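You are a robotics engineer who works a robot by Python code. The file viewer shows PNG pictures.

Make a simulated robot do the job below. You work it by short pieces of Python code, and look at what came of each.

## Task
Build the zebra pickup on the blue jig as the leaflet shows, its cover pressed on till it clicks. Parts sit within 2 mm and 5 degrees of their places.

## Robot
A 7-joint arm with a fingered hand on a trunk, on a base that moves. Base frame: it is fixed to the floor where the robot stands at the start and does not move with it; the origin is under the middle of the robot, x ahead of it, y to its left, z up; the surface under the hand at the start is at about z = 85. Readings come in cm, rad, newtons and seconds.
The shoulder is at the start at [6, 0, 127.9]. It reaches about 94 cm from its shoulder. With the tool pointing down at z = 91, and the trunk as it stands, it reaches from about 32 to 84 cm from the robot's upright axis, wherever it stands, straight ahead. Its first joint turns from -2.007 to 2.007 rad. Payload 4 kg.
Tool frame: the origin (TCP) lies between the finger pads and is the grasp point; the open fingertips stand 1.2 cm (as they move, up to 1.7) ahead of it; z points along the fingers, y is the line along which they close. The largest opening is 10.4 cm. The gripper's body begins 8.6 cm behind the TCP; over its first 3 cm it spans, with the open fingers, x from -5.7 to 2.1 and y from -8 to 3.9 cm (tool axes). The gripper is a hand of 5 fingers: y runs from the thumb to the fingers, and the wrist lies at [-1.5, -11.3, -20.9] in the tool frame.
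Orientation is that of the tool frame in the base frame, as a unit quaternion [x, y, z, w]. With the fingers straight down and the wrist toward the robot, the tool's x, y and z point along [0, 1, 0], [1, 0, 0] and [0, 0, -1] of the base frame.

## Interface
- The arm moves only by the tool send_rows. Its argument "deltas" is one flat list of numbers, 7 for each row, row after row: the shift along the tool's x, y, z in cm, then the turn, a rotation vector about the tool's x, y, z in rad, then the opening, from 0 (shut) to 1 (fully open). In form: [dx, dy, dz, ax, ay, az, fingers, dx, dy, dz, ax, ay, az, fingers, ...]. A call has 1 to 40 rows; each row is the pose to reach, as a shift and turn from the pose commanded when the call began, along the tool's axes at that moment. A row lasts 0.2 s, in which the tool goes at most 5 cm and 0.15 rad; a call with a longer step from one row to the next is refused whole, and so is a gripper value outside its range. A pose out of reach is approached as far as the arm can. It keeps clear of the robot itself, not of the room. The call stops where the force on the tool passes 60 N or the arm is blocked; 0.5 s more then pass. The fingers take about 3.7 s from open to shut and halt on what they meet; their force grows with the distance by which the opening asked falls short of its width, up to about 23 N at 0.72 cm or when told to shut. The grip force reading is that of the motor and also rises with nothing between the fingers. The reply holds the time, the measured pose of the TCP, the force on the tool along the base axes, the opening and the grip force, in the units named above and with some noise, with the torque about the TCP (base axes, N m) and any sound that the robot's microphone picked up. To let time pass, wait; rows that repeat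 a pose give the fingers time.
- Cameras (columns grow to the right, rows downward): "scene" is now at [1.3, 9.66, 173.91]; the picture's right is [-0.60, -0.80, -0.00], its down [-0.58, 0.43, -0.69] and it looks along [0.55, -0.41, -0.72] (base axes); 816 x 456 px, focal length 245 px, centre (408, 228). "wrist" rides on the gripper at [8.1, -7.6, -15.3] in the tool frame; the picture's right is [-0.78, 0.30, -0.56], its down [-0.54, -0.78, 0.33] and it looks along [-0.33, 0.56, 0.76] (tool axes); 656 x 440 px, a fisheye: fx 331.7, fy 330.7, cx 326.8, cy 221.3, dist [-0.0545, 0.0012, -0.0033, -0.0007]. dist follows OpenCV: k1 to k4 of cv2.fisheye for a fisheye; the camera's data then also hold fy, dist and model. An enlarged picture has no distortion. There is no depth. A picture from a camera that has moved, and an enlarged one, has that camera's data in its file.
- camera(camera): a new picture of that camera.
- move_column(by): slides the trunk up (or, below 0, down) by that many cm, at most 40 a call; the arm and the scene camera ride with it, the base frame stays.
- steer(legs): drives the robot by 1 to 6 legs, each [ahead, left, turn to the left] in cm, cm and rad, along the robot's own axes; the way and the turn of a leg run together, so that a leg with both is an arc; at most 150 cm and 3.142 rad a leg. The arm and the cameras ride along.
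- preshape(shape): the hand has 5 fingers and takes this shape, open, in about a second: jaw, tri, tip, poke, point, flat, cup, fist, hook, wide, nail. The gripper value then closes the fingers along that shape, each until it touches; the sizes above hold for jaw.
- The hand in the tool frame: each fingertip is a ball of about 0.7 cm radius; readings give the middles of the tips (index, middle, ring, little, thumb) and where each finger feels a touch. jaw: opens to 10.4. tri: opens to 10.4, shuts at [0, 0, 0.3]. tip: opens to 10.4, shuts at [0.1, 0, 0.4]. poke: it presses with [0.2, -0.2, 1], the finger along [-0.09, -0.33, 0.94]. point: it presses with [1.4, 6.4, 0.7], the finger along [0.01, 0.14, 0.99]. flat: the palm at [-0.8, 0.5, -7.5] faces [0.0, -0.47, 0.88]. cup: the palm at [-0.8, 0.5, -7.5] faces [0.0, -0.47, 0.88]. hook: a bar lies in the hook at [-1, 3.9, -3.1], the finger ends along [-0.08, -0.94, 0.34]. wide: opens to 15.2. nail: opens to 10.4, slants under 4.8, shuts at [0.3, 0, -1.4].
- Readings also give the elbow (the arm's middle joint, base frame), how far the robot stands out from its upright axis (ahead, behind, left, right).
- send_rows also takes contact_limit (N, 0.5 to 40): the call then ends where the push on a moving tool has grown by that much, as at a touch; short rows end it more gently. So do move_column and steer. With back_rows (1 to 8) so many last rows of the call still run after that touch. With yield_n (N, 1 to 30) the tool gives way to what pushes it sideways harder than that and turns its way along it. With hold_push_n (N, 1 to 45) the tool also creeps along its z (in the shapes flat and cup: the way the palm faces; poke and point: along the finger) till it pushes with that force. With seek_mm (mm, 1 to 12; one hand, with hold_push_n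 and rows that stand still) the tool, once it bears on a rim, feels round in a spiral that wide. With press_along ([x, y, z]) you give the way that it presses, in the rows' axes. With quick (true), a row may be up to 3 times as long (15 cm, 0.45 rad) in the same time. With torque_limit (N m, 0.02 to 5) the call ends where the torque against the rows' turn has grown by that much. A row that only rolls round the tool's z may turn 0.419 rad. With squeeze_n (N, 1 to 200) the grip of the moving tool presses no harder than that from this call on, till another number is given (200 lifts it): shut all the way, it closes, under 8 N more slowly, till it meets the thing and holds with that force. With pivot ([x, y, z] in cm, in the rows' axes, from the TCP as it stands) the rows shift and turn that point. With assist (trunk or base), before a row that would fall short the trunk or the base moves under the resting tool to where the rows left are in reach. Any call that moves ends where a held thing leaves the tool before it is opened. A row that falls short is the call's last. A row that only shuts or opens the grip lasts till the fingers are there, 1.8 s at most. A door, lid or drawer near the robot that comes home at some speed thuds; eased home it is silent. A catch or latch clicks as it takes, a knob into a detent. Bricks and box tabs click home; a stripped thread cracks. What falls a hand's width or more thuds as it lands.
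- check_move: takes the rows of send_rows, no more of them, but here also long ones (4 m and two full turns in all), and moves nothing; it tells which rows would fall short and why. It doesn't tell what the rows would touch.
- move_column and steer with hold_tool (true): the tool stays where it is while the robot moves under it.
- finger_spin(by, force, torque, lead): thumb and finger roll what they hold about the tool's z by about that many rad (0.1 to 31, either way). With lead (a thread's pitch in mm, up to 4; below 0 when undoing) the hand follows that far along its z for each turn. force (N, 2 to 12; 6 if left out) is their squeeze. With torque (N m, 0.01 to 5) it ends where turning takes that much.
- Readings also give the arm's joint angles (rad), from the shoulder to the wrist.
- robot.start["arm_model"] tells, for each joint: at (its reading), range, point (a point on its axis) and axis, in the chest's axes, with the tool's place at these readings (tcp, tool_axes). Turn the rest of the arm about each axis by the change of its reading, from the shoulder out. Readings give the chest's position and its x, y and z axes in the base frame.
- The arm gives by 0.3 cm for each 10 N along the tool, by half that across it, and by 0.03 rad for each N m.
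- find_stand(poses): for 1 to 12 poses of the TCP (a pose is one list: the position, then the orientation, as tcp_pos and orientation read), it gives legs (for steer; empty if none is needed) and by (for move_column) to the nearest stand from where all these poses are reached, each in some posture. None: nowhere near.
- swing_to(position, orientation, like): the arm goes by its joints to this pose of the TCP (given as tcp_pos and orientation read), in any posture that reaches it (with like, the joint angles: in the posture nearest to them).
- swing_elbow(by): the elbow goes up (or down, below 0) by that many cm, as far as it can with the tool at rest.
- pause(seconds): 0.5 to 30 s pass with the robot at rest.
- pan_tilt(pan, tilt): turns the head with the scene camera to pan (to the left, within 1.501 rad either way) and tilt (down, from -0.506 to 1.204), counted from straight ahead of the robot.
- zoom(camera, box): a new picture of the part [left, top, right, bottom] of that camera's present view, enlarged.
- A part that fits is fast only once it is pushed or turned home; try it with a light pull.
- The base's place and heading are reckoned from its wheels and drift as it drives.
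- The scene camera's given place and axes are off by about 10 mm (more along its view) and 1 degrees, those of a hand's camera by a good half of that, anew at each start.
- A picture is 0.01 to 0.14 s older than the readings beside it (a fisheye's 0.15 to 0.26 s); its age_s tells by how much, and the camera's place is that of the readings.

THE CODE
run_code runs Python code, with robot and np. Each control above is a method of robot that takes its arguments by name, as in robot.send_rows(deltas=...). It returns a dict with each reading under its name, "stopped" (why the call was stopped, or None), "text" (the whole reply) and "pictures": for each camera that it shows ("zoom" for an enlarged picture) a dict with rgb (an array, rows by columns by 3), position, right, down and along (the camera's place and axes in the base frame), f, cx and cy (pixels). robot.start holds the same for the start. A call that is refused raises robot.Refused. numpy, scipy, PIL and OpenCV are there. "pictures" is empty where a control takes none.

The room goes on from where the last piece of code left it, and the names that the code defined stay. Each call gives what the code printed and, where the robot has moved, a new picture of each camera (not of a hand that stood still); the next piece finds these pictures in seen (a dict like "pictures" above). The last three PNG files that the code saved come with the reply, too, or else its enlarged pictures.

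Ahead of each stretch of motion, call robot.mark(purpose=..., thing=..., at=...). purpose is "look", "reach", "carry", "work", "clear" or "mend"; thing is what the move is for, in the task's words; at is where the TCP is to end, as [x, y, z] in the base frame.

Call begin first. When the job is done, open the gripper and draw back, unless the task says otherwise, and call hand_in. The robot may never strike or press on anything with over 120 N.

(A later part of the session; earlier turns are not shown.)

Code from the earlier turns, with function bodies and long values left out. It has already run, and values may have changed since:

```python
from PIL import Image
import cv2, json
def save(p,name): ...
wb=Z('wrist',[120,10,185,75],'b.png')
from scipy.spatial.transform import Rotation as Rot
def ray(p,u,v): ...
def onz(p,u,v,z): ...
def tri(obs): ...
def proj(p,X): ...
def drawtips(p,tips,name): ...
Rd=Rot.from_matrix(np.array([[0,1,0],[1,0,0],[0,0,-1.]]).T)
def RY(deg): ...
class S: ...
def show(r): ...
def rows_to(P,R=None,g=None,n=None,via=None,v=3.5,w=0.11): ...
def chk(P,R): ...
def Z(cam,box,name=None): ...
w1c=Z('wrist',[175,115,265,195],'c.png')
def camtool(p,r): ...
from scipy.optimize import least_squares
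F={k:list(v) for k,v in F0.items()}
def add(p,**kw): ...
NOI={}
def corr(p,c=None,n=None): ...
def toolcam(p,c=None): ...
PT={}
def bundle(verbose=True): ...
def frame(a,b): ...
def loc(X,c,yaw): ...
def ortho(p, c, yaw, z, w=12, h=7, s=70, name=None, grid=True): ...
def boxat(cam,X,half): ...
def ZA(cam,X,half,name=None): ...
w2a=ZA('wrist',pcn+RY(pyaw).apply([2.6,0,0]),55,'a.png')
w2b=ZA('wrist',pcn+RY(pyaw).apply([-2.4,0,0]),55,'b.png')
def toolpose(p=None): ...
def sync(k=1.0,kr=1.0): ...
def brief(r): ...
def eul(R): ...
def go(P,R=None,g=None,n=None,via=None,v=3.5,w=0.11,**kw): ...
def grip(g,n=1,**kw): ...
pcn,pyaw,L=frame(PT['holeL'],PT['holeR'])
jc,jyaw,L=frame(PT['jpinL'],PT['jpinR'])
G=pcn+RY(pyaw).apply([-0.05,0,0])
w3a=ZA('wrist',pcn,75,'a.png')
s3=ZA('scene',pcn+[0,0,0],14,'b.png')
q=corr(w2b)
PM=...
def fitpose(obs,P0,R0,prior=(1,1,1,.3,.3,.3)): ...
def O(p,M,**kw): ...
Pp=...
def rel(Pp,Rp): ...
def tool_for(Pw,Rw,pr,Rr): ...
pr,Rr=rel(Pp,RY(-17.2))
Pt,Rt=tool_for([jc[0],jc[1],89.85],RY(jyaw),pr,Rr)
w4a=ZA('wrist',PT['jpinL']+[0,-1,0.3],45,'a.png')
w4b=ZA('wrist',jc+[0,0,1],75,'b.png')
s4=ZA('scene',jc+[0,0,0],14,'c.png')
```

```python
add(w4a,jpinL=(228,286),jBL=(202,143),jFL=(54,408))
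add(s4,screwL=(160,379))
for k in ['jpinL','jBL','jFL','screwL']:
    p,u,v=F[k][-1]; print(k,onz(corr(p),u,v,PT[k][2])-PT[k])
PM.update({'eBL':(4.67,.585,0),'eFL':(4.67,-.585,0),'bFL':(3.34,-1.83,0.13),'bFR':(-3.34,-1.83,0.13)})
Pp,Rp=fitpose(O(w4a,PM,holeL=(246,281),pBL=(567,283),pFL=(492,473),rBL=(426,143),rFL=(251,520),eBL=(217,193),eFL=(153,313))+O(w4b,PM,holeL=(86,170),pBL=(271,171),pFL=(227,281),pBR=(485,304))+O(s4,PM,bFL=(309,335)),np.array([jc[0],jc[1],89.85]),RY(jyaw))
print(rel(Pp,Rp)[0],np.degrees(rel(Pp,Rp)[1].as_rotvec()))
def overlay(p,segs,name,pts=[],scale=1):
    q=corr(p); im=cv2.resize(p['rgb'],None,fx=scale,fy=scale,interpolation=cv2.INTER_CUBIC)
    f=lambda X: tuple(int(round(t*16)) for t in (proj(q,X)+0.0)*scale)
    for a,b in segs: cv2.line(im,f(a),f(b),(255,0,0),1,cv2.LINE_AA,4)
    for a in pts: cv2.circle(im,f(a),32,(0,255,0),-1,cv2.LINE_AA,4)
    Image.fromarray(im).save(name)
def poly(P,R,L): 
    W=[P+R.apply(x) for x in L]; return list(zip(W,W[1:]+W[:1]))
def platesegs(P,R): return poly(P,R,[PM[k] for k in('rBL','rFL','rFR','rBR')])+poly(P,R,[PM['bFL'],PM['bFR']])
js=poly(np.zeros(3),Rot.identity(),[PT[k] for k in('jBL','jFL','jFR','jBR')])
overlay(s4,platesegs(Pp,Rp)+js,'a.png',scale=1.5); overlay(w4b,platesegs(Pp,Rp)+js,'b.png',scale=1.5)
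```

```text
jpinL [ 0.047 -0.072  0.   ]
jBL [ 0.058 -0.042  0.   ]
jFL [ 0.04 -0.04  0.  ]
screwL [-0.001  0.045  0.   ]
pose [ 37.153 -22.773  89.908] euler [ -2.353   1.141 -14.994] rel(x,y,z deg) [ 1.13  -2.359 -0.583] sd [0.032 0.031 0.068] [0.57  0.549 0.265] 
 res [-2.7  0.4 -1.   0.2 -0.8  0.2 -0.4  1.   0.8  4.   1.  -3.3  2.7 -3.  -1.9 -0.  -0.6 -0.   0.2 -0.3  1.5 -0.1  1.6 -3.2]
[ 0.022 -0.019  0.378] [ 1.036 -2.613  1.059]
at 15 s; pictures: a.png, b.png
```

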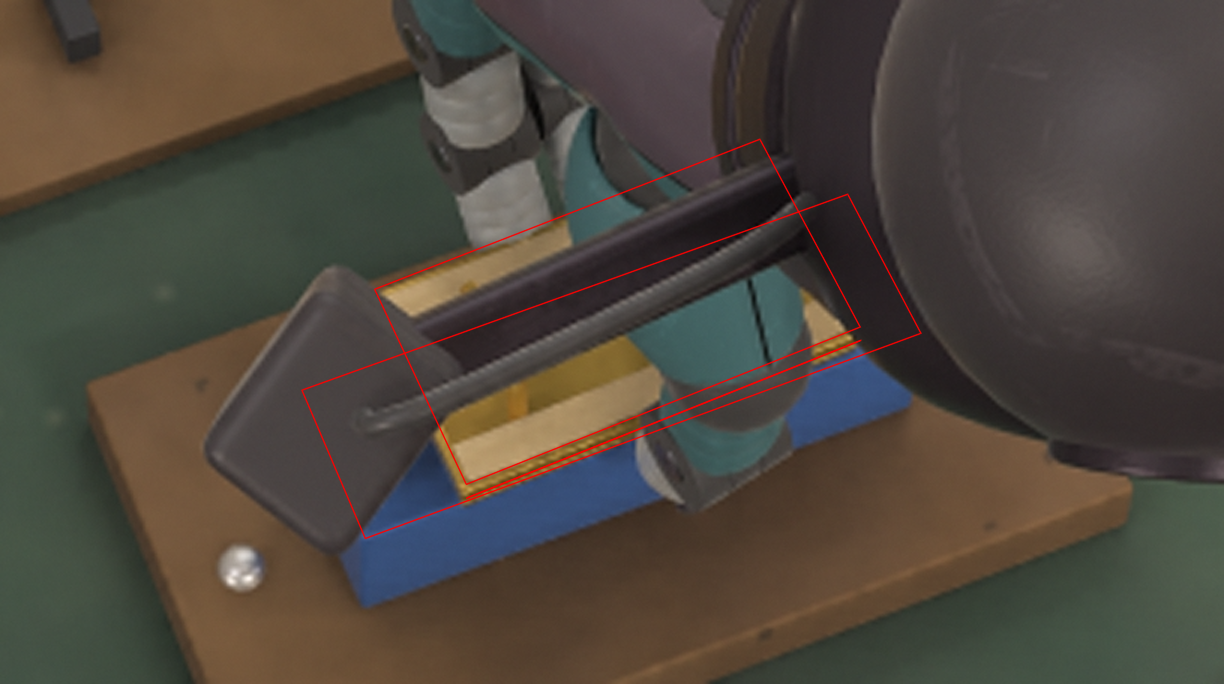

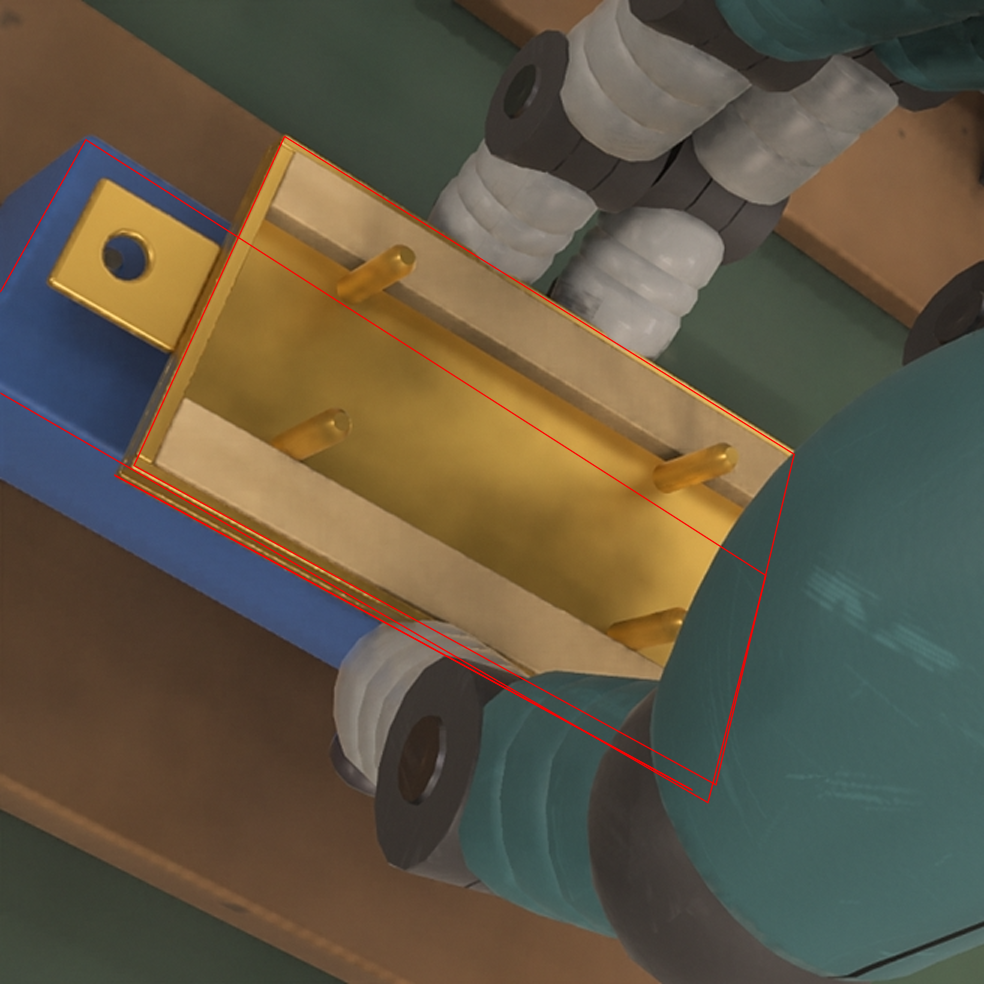

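```python
bundle(False)
jc,jyaw,L=frame(PT['jpinL'],PT['jpinR']); print(jc,jyaw,L, frame(PT['jBL'],PT['jBR']),frame(PT['jFL'],PT['jFR']), PT['spot1'])
print({k:v for k,v in NOI.items()})
def fitpose(obs,P0,R0,lines=[],prior=(1,1,1,.3,.3,.3)):
    qs={id(o[0]):corr(o[0]) for o in list(obs)+list(lines)}
    def res(x):
        R=R0*Rot.from_rotvec(x[3:]); P=P0+x[:3]
        out=[(proj(qs[id(p)],P+R.apply(m))-uv)/1.5 for p,m,uv in obs]
        for p,a,b,uv in lines:
            A=proj(qs[id(p)],P+R.apply(a));B=proj(qs[id(p)],P+R.apply(b)); d=(B-A)/np.linalg.norm(B-A); e=np.array(uv)-A
            out.append([(d[0]*e[1]-d[1]*e[0])/1.2])
        return np.concatenate(out+[x/np.array(prior)])
    s=least_squares(res,np.zeros(6),loss='soft_l1'); x=s.x
    R=R0*Rot.from_rotvec(x[3:]); P=P0+x[:3]
    sd=np.sqrt(np.diag(np.linalg.inv(s.jac.T@s.jac)))
    print('pose',P,'euler',eul(R),'rel(x,y,z deg)',np.degrees(x[3:]),'sd',sd[:3],np.degrees(sd[3:]),'\n res',np.round(s.fun[:-6]*1.5,1))
    return P,R
ln=[(s4,PM['bFL'],PM['bFR'],(566,235)),(s4,PM['rBL'],PM['rBR'],(254,193)),(s4,PM['rBL'],PM['rBR'],(377,148)),(w4b,PM['rBL'],PM['rBR'],(528,301)),(w4b,PM['bFL'],PM['bFR'],(255,415)),(w4b,PM['bFL'],PM['bFR'],(82,319))]
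Pp,Rp=fitpose(O(w4a,PM,holeL=(246,281),pBL=(567,283),pFL=(492,473),rBL=(426,143),rFL=(251,520),eBL=(217,191),eFL=(152,313))+O(w4b,PM,holeL=(86,170),pBL=(271,171),pFL=(227,281),pBR=(485,304))+O(s4,PM,bFL=(309,335)),np.array([jc[0],jc[1],89.85]),RY(jyaw),lines=ln)
for k,j in (('holeL','jpinL'),('holeR','jpinR')): print(k,loc(Pp+Rp.apply(PM[k]),PT[j],jyaw))
```

```text
cost 20.088573820842242 wrist [-0.131 -0.565 -0.425] [0.31  0.671 0.241] sd [0.064 0.074 0.215] [0.172 0.146 0.108] 
scene [-0.279  0.214  1.769] [0.754 0.225 0.46 ]
[ 37.28  -22.868  89.019] -15.523762846768301 8.284020863645104 (array([ 38.593, -23.24 ,  88.274]), np.float64(-15.554871682792546), np.float64(9.498753173219951)) (array([ 35.982, -22.512,  88.273]), np.float64(-15.41051797862866), np.float64(9.523627164087907)) [ 58.028 -14.694  85.452]
{('scene', 0): array([-0.001,  0.001,  0.   , -0.   , -0.   ,  0.   ]), ('wrist', 0): array([ 0.003, -0.008,  0.009, -0.001,  0.   ,  0.   ]), ('wrist', 2): array([ 0.003,  0.009, -0.032,  0.001, -0.   , -0.   ]), ('wrist', 3): array([ 0.019, -0.013,  0.018,  0.   ,  0.   ,  0.   ]), ('scene', 7): array([ 0.001, -0.001,  0.   ,  0.   ,  0.   , -0.   ]), ('wrist', 7): array([-0.025,  0.012, -0.002, -0.   , -0.   , -0.   ])}
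pose [ 37.146 -22.77   89.852] euler [ -2.274   1.144 -15.016] rel(x,y,z deg) [ 1.134 -2.279 -0.53 ] sd [0.025 0.025 0.058] [0.447 0.469 0.235] 
 res [-2.6  0.1 -0.8  0.3 -0.7  0.2 -0.2  0.9  0.8  3.8  1.2 -1.6  3.9 -3.4 -1.8 -0.2 -0.5  0.   0.3 -0.3  1.3  0.2 -0.1  0.6  2.1 -0.9  2.2 -1.4  0.9 -0.6]
holeL [ 0.063 -0.196  0.663]
holeR [ 0.053 -0.116  1.003]
at 15 s; pictures: none, as the robot has not moved
```

```python
def correct(Pp,Rp,Pw,Rw):
    # commanded pose that takes the held thing from (Pp,Rp) to (Pw,Rw)
    D=Rw*Rp.inv(); Pt,Rt=toolpose()
    Pn=np.array(Pw)+D.apply(Pt-Pp)
    return Pn, D*Rt
Rp2=Rot.from_euler('xyz',[-1.6,0.8,-15.1],degrees=True)*Rd
Pn,Rn=correct(Pp,Rp2,[jc[0]-0.01,jc[1],89.22],RY(jyaw)); print(Pn,eul(Rn))
r=go(Pn,Rn,n=4,contact_limit=3)
w5a=ZA('wrist',PT['jpinL']+[0,-1,0.0],45,'a.png')
w5b=ZA('wrist',jc+[0,0,0.3],75,'b.png')
s5=ZA('scene',jc+[0,0,0],14,'c.png')
```

```text
[ 37.282 -22.909  89.653] [  1.855  -0.708 -14.359]
t: 16.2; tcp_pos: [37.19, -22.87, 89.73]; ft_force: [-0.3, 0.6, -0.7]; wrist_torque: [0.01, -0.02, -0.01]; opening: 2.68; finger_force: 7.0; fingertips: [[0.76, 1.78, 0.24], [-0.86, 1.93, 0.36], [-2.51, -0.54, -6.31], [-3.61, -0.64, -6.88], [0.02, -2.1, 0.29]]; touch: [-, -, -, -, [-0.13, -1.76, 0.89]]; joints allow a turn about the tool's z of: [1.047, -3.665]; stopped in row 4: the force on the tool changed by as much as was asked; the commanded pose now lies on the row's line, as far along as the tool got
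  cmd [ 37.282 -22.909  89.653] is [ 37.111 -22.792  89.932] err [-0.171  0.117  0.279] euler [  1.68   -0.391 -14.485] stopped stopped in row 4: the force on the tool changed by as much as was asked; the commanded pose now lies on the row's line, as far along as the tool got
at 16 s; pictures: scene, wrist, a.png, b.png, c.png
```

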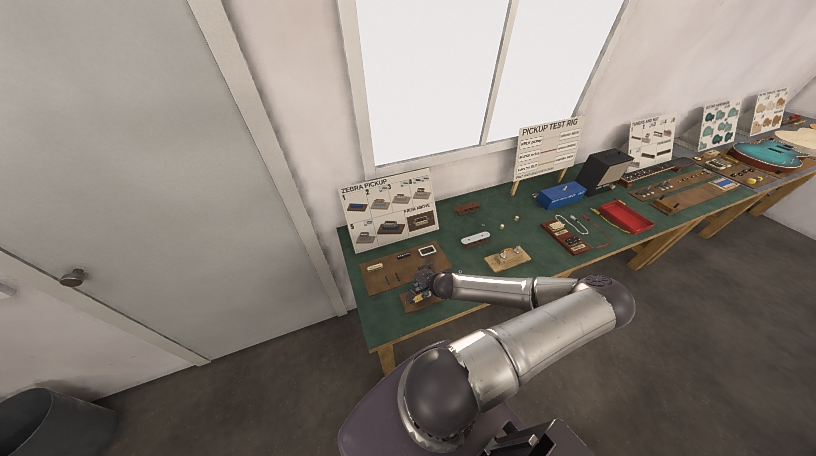

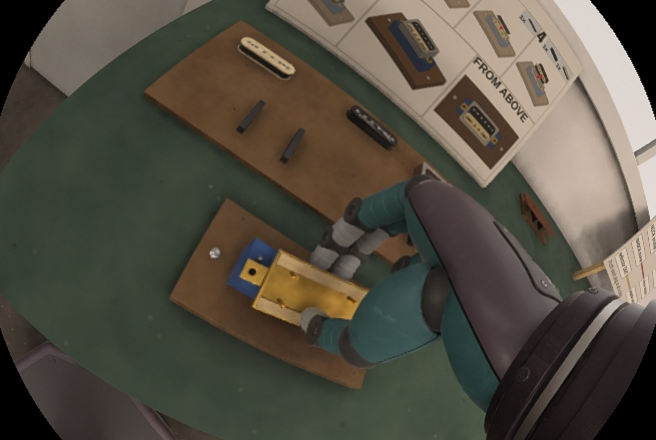

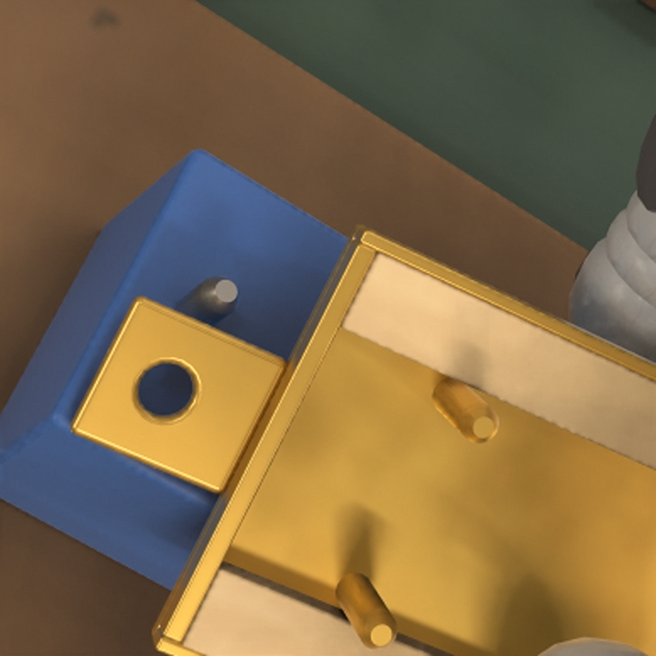

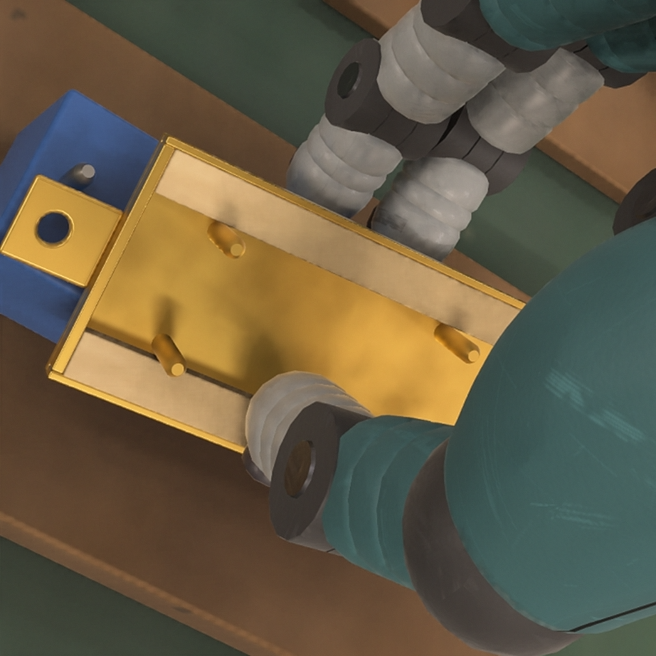

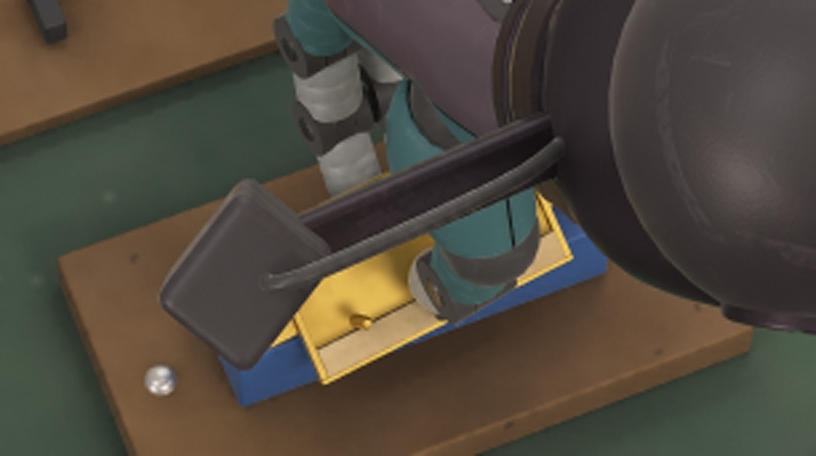

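```python
print(toolpose()[0],eul(toolpose()[1]))
w6b=ZA('wrist',jc+[0,0,0.3],100,'a.png')
s6=ZA('scene',jc+[0,0,0],20,'b.png')
```

```text
[ 37.076 -22.785  89.952] [  1.672  -0.383 -14.496]
at 16 s; pictures: a.png, b.png
```

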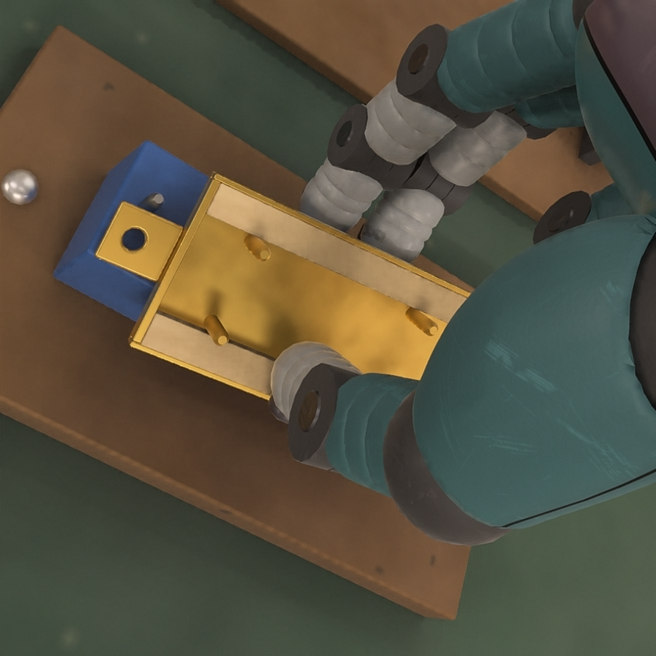

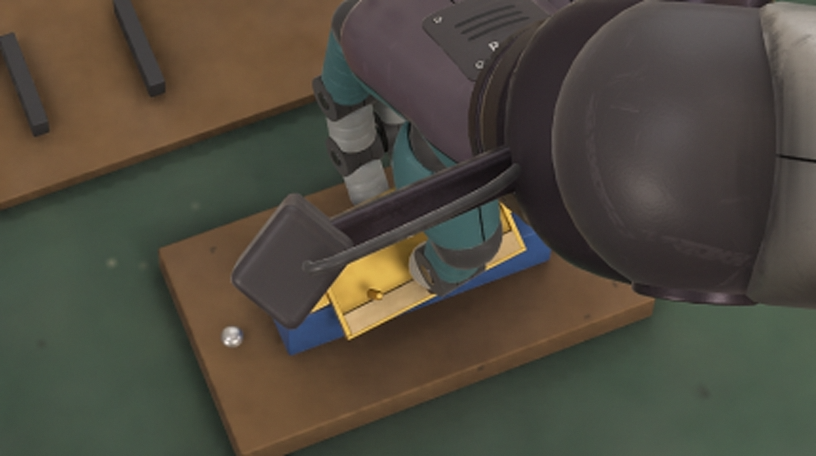

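```python
Pp,Rp=fitpose(O(w5a,PM,holeL=(167,390),pBL=(484,427),pFL=(381,635),rBL=(360,227),rFL=(156,645),eBL=(137,296),eFL=(72,431))+O(w5b,PM,pBR=(473,355))+O(s5,PM,rFL=(326,382),rFR=(572,258)),np.array([jc[0],jc[1],89.2]),RY(jyaw)*Rot.from_rotvec([-0.5,0,0]),prior=(2,2,2,1,1,1))
print('rel jig',loc(Pp,np.array([jc[0],jc[1],88.274]),jyaw),np.degrees((RY(jyaw).inv()*Rp).as_rotvec()))
J0=np.array([jc[0],jc[1],88.274])
PM.update({'bBL':(3.34,1.83,0.13),'bBR':(-3.34,1.83,0.13)})
for k in PM: print(k,loc(Pp+Rp.apply(PM[k]),J0,jyaw))
Pp6,Rp6=fitpose(O(w6b,PM,holeL=(135,239),pBL=(264,254),pFL=(222,339),rBL=(215,173),rFL=(131,345),eBL=(122,202),eFL=(94,254),pBR=(432,328))+O(s6,PM,rFL=(350,339),rFR=(526,249)),Pp,Rp,prior=(2,2,2,1,1,1))
Pt,Rt=toolpose()
for t in S.last['fingertips']: print('tip',loc(Pt+Rt.apply(t),J0,jyaw),'in plate',Rp.inv().apply(Pt+Rt.apply(t)-Pp))
print(S.last['touch'])
```

```text
pose [ 36.722 -22.596  89.191] euler [ -2.98  -30.715  -7.964] rel(x,y,z deg) [-2.234  0.767 -6.511] sd [0.024 0.024 0.055] [0.657 0.59  0.21 ] 
 res [-2.6 -1.2 -0.7  0.2 -0.2 -1.1  6.5  3.9  1.7  1.   1.3  0.1 -2.3 -0.4  0.6 -1.  -0.7  3.3  0.1 -0.1]
rel jig [ 0.113 -0.611  0.917] [-30.85   -0.879  -6.577]
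holeL [ 4.236 -1.047  0.731]
holeR [-4.01  -0.175  1.102]
pBL [ 2.182 -0.646  2.249]
pFL [ 1.982 -2.154  1.345]
pBR [-1.792 -0.226  2.428]
pFR [-1.992 -1.734  1.524]
rBL [3.618 0.453 1.929]
rFL [ 3.206 -2.65   0.07 ]
rBR [-2.989  1.151  2.227]
rFR [-3.401 -1.951  0.367]
eBL [ 4.818 -0.603  1.007]
eFL [ 4.686 -1.6    0.409]
eBR [-4.439  0.389  1.431]
eFR [-4.575 -0.634  0.818]
bFL [ 3.226 -2.455 -0.279]
bFR [-3.41  -1.753  0.019]
bBL [3.64  0.664 1.59 ]
bBR [-2.996  1.366  1.889]
pose [ 36.749 -22.633  89.1  ] euler [ -3.391 -29.881  -7.912] rel(x,y,z deg) [ 0.83  -0.385 -0.092] sd [0.037 0.039 0.085] [1.304 0.983 0.327] 
 res [-1.7  0.1 -0.4 -0.3  0.2 -0.4  0.6  1.  -0.  -0.6  0.6 -0.9  0.7  2.3  0.7 -0.  -0.5  1.2 -0.6  0.2]
tip [0.824 1.549 1.473] in plate [0.455 2.205 0.64 ]
tip [-0.789  1.729  1.306] in plate [-1.159  2.091  0.85 ]
tip [-2.678 -0.752  7.909] in plate [-3.07   3.136 -6.119]
tip [-3.796 -0.836  8.446] in plate [-4.196  3.212 -6.64 ]
tip [ 0.016 -2.317  1.375] in plate [ 0.063 -1.231 -1.27 ]
[None, None, None, None, [-0.13, -1.76, 0.89]]
at 16 s; pictures: none, as the robot has not moved
```

```python
robot.mark(purpose='mend',thing='base plate',at=[37.2,-22.8,89.9])
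brief(robot.pause(seconds=0.5)); print(toolpose()[0],eul(toolpose()[1]))
w7a=ZA('wrist',PT['jpinL']+[-0.8,-1,0.0],48,'a.png')
w7b=ZA('wrist',jc+[-0.5,0,0.3],55,'b.png')
s7=ZA('scene',jc+[0,0,0],14,'c.png')
```

```text
t: 17.0; tcp_pos: [37.17, -22.91, 89.89]; ft_force: [-2.0, 0.8, 1.9]; mean force: [-1.52, 0.64, 2.05]; wrist_torque: [0.01, 0.03, -0.03]; opening: 2.28; finger_force: 5.0; fingertips: [[0.82, 1.59, 0.23], [-0.86, 1.53, 0.25], [-2.49, -0.57, -6.22], [-3.68, -0.61, -6.82], [-0.06, -1.76, 0.23]]; touch: [-, -, -, -, [-0.51, -1.85, 1.01]]
[ 37.078 -22.828  89.963] [  1.696  -0.408 -14.477]
at 17 s; pictures: scene, wrist, a.png, b.png, c.png
```

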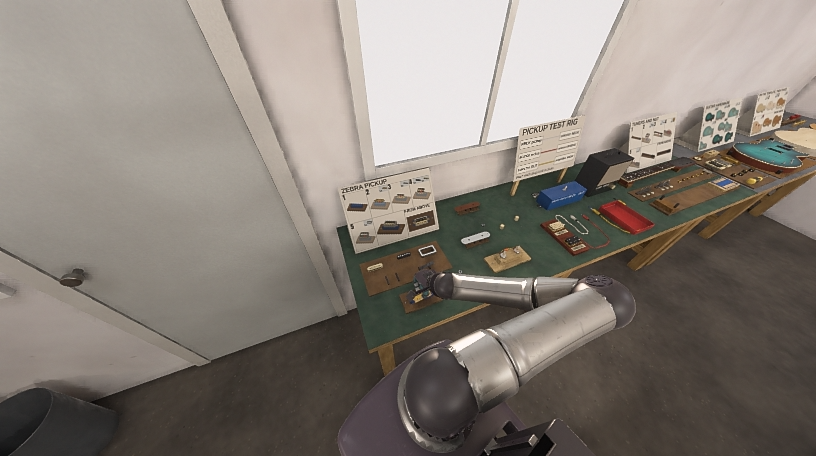

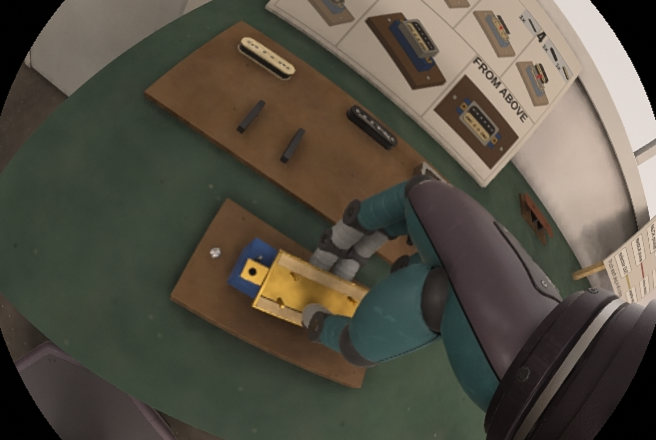

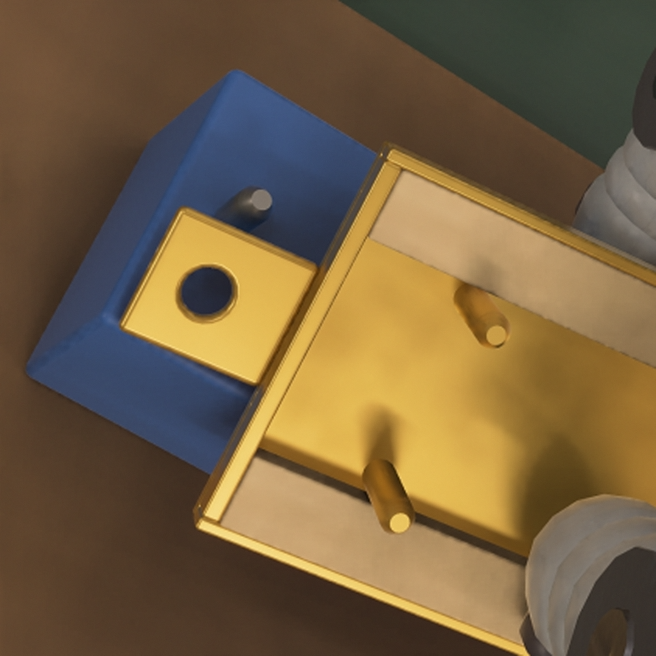

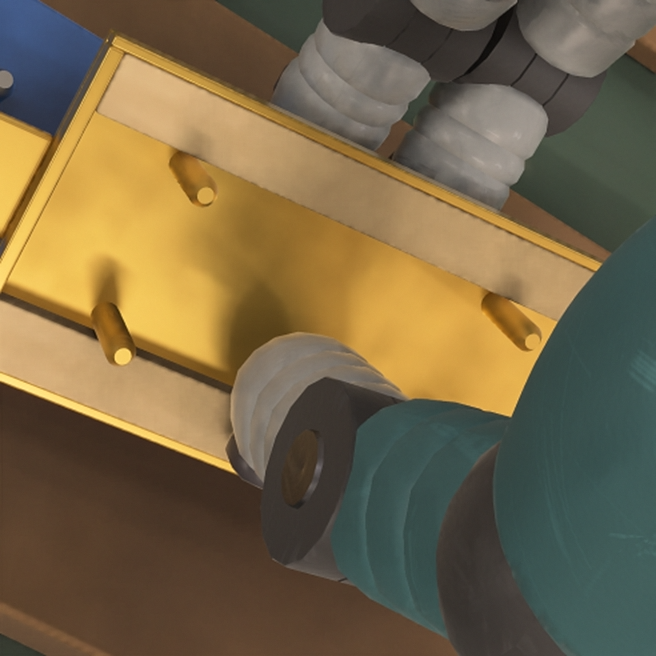

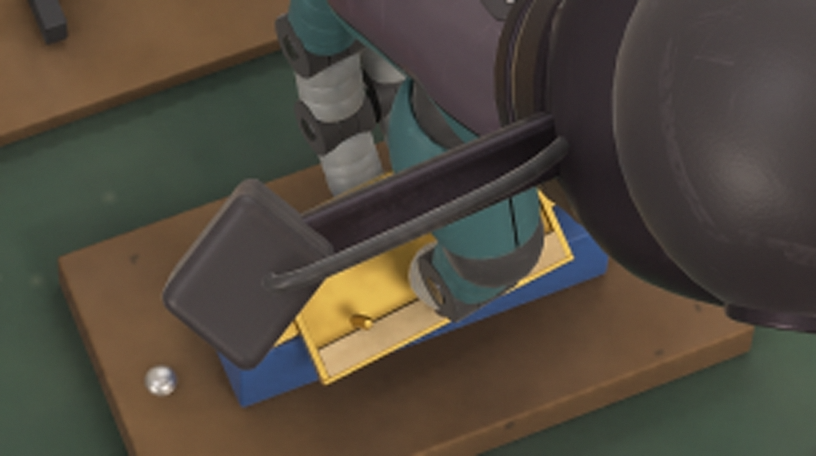

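```python
sync(1,1)
def path(pts,R=None,**kw):
    # pts: list of (P, g) or (P,g,R) absolute, one per row
    rows=[]
    for t in pts:
        Ri=t[2] if len(t)>2 else S.R
        rows+=list(S.R.inv().apply(np.array(t[0])-S.P))+list((S.R.inv()*Ri).as_rotvec())+[t[1]]
    r=robot.send_rows(deltas=[float(x) for x in rows],**kw)
    S.P=np.array(pts[-1][0],float); S.g=pts[-1][1]; S.R=Ri
    brief(r); Pm,Rm=toolpose()
    print('  cmd',S.P,'is',Pm,'err',Pm-S.P,'euler',eul(Rm),'stopped',r['stopped'])
    if r['stopped']: S.P=Pm; S.R=Rm
    return r
RJ=RY(jyaw)
def JV(x,y,z): return RJ.apply([x,y,-z])
P=S.P.copy()
seq=[(0.08,0,2.6),(0.22,0.02,2.85),(0.36,0.04,3.1),(0.5,0.07,3.4),(0.55,0.12,3.4),(0.55,0.18,3.4),(0.55,0.25,3.4),(0.55,0.35,3.4),(0.55,0.48,3.4),(0.55,0.62,3.4)]
r=path([(P+JV(0,y,z),o/10.4) for y,z,o in seq])
w8a=ZA('wrist',PT['jpinL']+[-0.8,-1,-0.3],48,'a.png')
w8b=ZA('wrist',jc+[-0.3,0,-0.3],70,'b.png')
s8=ZA('scene',jc+[0,0,0],14,'c.png')
```

```text
t: 19.3; tcp_pos: [37.9, -23.06, 90.55]; ft_force: [-0.7, -0.8, 0.6]; wrist_torque: [0.0, 0.01, -0.01]; opening: 3.34; finger_force: 0.0; fingertips: [[0.89, 2.36, 0.42], [-0.92, 2.39, 0.4], [-2.51, -0.72, -5.45], [-3.53, -0.84, -6.18], [-0.01, -2.46, 0.33]]; joints allow a turn about the tool's z of: [1.222, -3.665]
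  cmd [ 37.607 -22.975  90.583] is [ 37.648 -23.121  90.428] err [ 0.04  -0.146 -0.154] euler [  1.756  -0.435 -14.544] stopped None
at 19 s; pictures: scene, wrist, a.png, b.png, c.png
```

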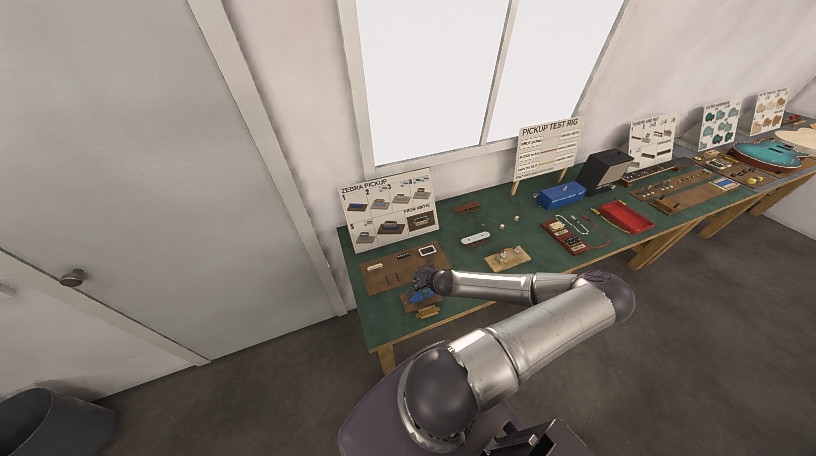

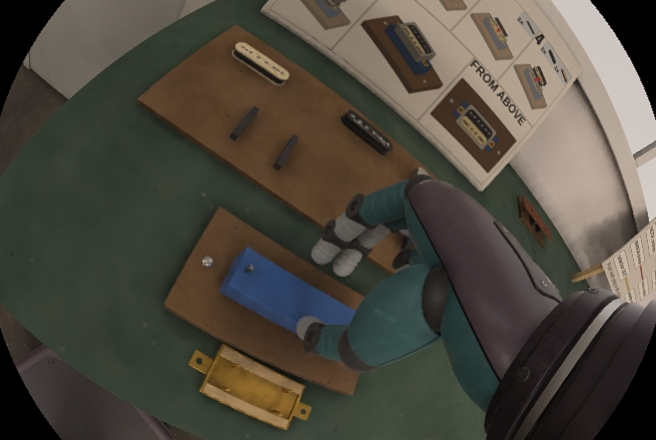

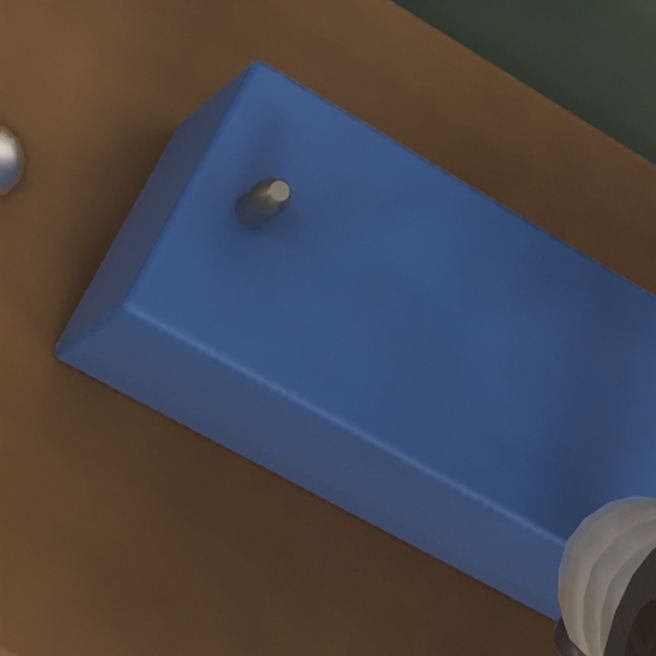

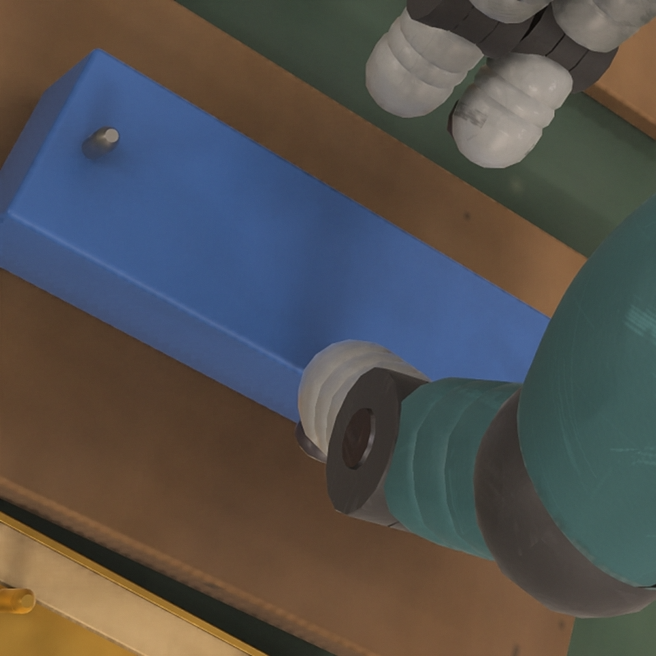

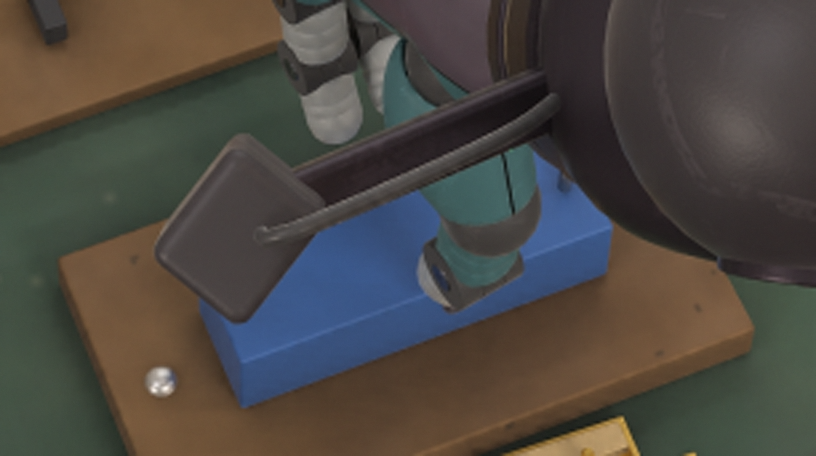

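```python
w8c=Z('wrist',[182,335,262,415],'a.png')
w8d=Z('wrist',[240,358,320,438],'b.png')
s8b=Z('scene',[408,298,450,324],'c.png')
```

```text
at 19 s; pictures: a.png, b.png, c.png
```

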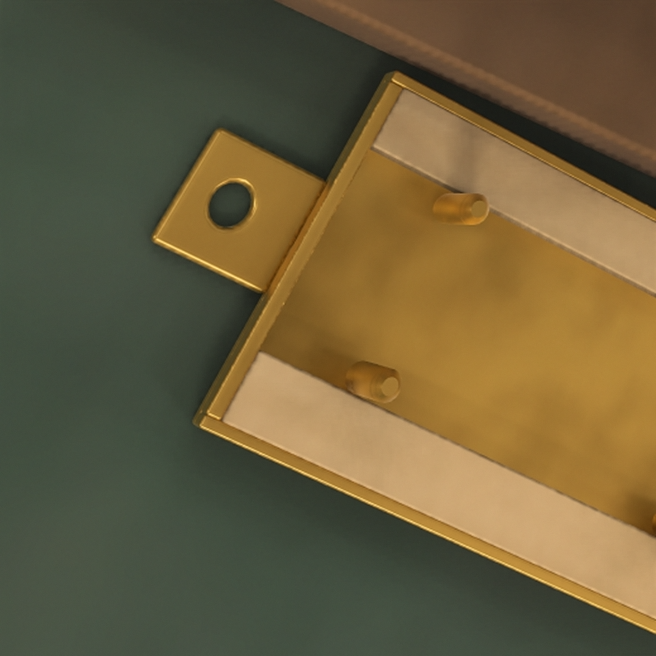

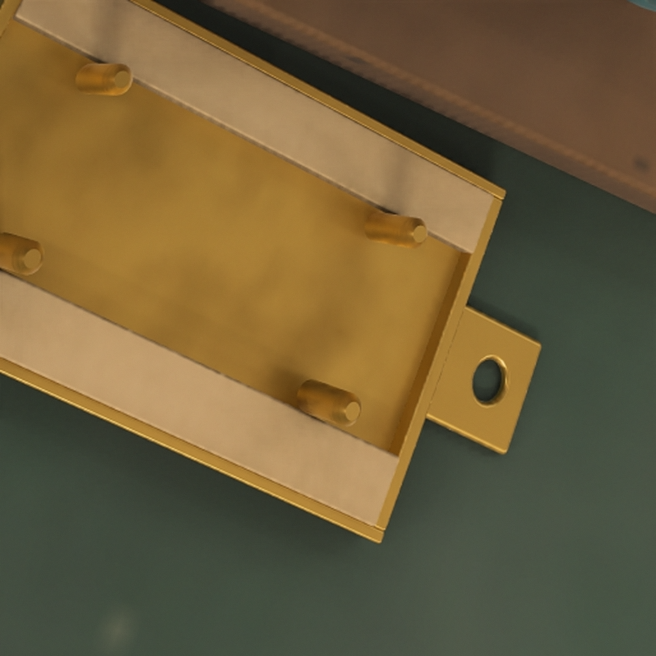

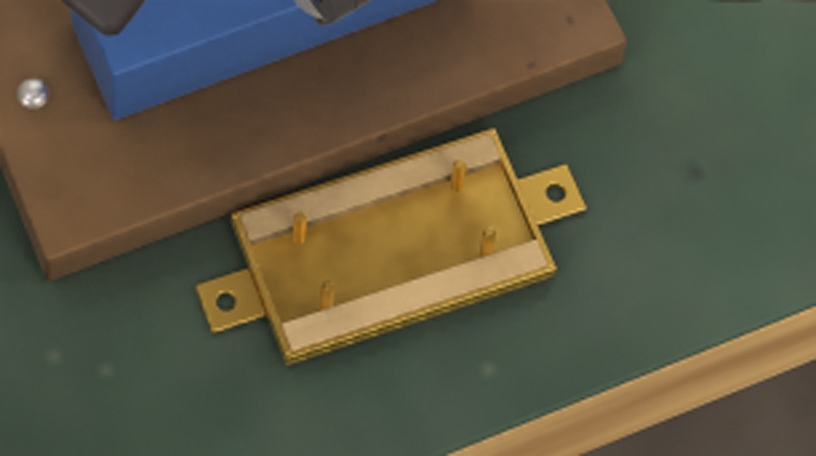

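```python
add(w8a,jpinL=(278,190),jBL=(256,61),jFL=(123,305))
add(s8b,screwL=(33,94),tspot=(488,370))
add(w8d,tspot=(117,629))
add(w8c,q_holeL=(232,204),q_pBL=(478,209),q_pFL=(389,387),q_rBL=(393,71),q_eBL=(218,129),q_eFL=(151,240))
add(w8d,q_holeR=(491,381),q_pBR=(419,232),q_pFR=(352,411),q_rBR=(506,191),q_rFR=(382,543),q_eBR=(542,344),q_eFR=(506,454))
add(s8b,q_holeL=(226,301),q_holeR=(556,192),q_pBL=(300,216),q_pBR=(459,164),q_pFL=(328,284),q_pFR=(490,231),q_rBL=(232,213),q_rBR=(495,128),q_eBR=(569,164),q_eFR=(587,208),q_eBL=(196,285))
bundle(False)
print({k:PT[k] for k in PT if k.startswith(('q_','tspot','jpin','jBL','jFL','spot1'))})
jc,jyaw,L=frame(PT['jpinL'],PT['jpinR']); J0=np.array([jc[0],jc[1],PT['jBL'][2]]); print(jc,jyaw,L)
Pp,Rp=fitpose(O(w8c,PM,holeL=(232,204),pBL=(478,209),pFL=(389,387),rBL=(393,71),eBL=(218,129),eFL=(151,240))+O(w8d,PM,holeR=(491,381),pBR=(419,232),pFR=(352,411),rBR=(506,191),rFR=(382,543),eBR=(542,344),eFR=(506,454))+O(s8b,PM,holeL=(226,301),holeR=(556,192)),np.array([31,-21,85.3]),RY(jyaw),prior=(3,3,3,1,1,1))
print('in jig frame',loc(Pp,J0,jyaw))
for k in ('rBL','rBR'): print(k,loc(Pp+Rp.apply(PM[k]),J0,jyaw))
q=corr(s8b)
print('board top',loc(onz(q,46,262,85.9),J0,jyaw),loc(onz(q,626,42,85.9),J0,jyaw),'bottom',loc(onz(q,51,281,85.0),J0,jyaw),loc(onz(q,623,62,85.0),J0,jyaw))
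print('table edge',loc(onz(q,452,453,85),J0,jyaw),loc(onz(q,815,306,85),J0,jyaw))
for k in PT:
    if k.startswith('q_'): print(k,Rp.inv().apply(PT[k]-Pp))
```

```text
cost 21.920225952776224 wrist [-0.131 -0.563 -0.423] [0.313 0.671 0.234] sd [0.063 0.073 0.213] [0.171 0.143 0.107] 
scene [-0.24   0.195  1.765] [0.74  0.207 0.467]
{'jpinL': array([ 38.383, -18.884,  89.022]), 'jpinR': array([ 36.166, -26.864,  89.01 ]), 'jBL': array([ 39.86 , -18.668,  88.269]), 'jFL': array([ 37.242, -17.927,  88.266]), 'spot1': array([ 58.024, -14.696,  85.445]), 'tspot': array([ 27.678, -21.375,  84.928]), 'q_holeL': array([ 32.523, -17.586,  85.048]), 'q_pBL': array([ 32.678, -19.879,  86.232]), 'q_pFL': array([ 30.995, -19.294,  86.32 ]), 'q_rBL': array([ 33.99 , -18.877,  85.414]), 'q_eBL': array([ 33.223, -17.236,  85.118]), 'q_holeR': array([ 29.893, -25.417,  85.107]), 'q_pBR': array([ 31.429, -23.644,  86.244]), 'q_pFR': array([ 29.734, -23.09 ,  86.26 ]), 'q_rBR': array([ 31.883, -25.228,  85.37 ]), 'q_eBR': array([ 30.267, -26.172,  84.964]), 'q_eFR': array([ 29.168, -25.742,  85.062])}
[ 37.275 -22.874  89.016] -15.52553831124162 8.282163352024527
pose [ 31.201 -21.484  85.116] euler [  0.082   0.351 -18.417] rel(x,y,z deg) [0.349 0.091 2.892] sd [0.006 0.016 0.041] [0.447 0.285 0.079] 
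 res [-2.9  0.7 -0.9 -0.2 -0.1 -1.   1.9  1.6  0.4 -0.9 -0.1  0.2  0.4  0.4  0.7  1.6  1.2 -0.4 -0.8  0.2 -0.6 -1.3  0.4 -2.1 -0.4  1.3 -0.5 -0.2  0.3 -0.1]
in jig frame [-0.287 -6.224 -3.153]
rBL [ 2.942 -4.237 -2.89 ]
rBR [-3.7   -4.572 -2.899]
board top [ 7.503 -3.963 -2.369] [-7.451 -3.954 -2.369] bottom [ 7.416 -4.037 -3.269] [-7.445 -4.    -3.269]
table edge [  0.496 -11.109  -3.269] [ -8.764 -11.096  -3.269]
q_holeL [4.116 0.023 0.074]
q_pBL [ 1.991  0.887 -1.118]
q_pFL [ 2.015 -0.895 -1.196]
q_rBL [ 3.355  1.82  -0.305]
q_eBL [4.669 0.576 0.001]
q_holeR [-4.145  0.002  0.003]
q_pBR [-1.976  0.892 -1.136]
q_pFR [-1.986 -0.891 -1.141]
q_rBR [-3.337  1.828 -0.27 ]
q_eBR [-4.743  0.596  0.142]
q_eFR [-4.682 -0.583  0.051]
at 19 s; pictures: none, as the robot has not moved
```

```python
w8e=Z('wrist',[262,125,312,175],'a.png')
def crop(p,box,name,s=4):
    im=p['rgb'][box[1]:box[3],box[0]:box[2]]
    im=cv2.resize(im,None,fx=s,fy=s,interpolation=cv2.INTER_CUBIC)
    Image.fromarray(im).save(name)
crop(wb,(320,430,500,590),'b.png',5)
crop(w1c,(420,380,640,600),'c.png',4)
```

```text
at 19 s; pictures: a.png, b.png, c.png
```

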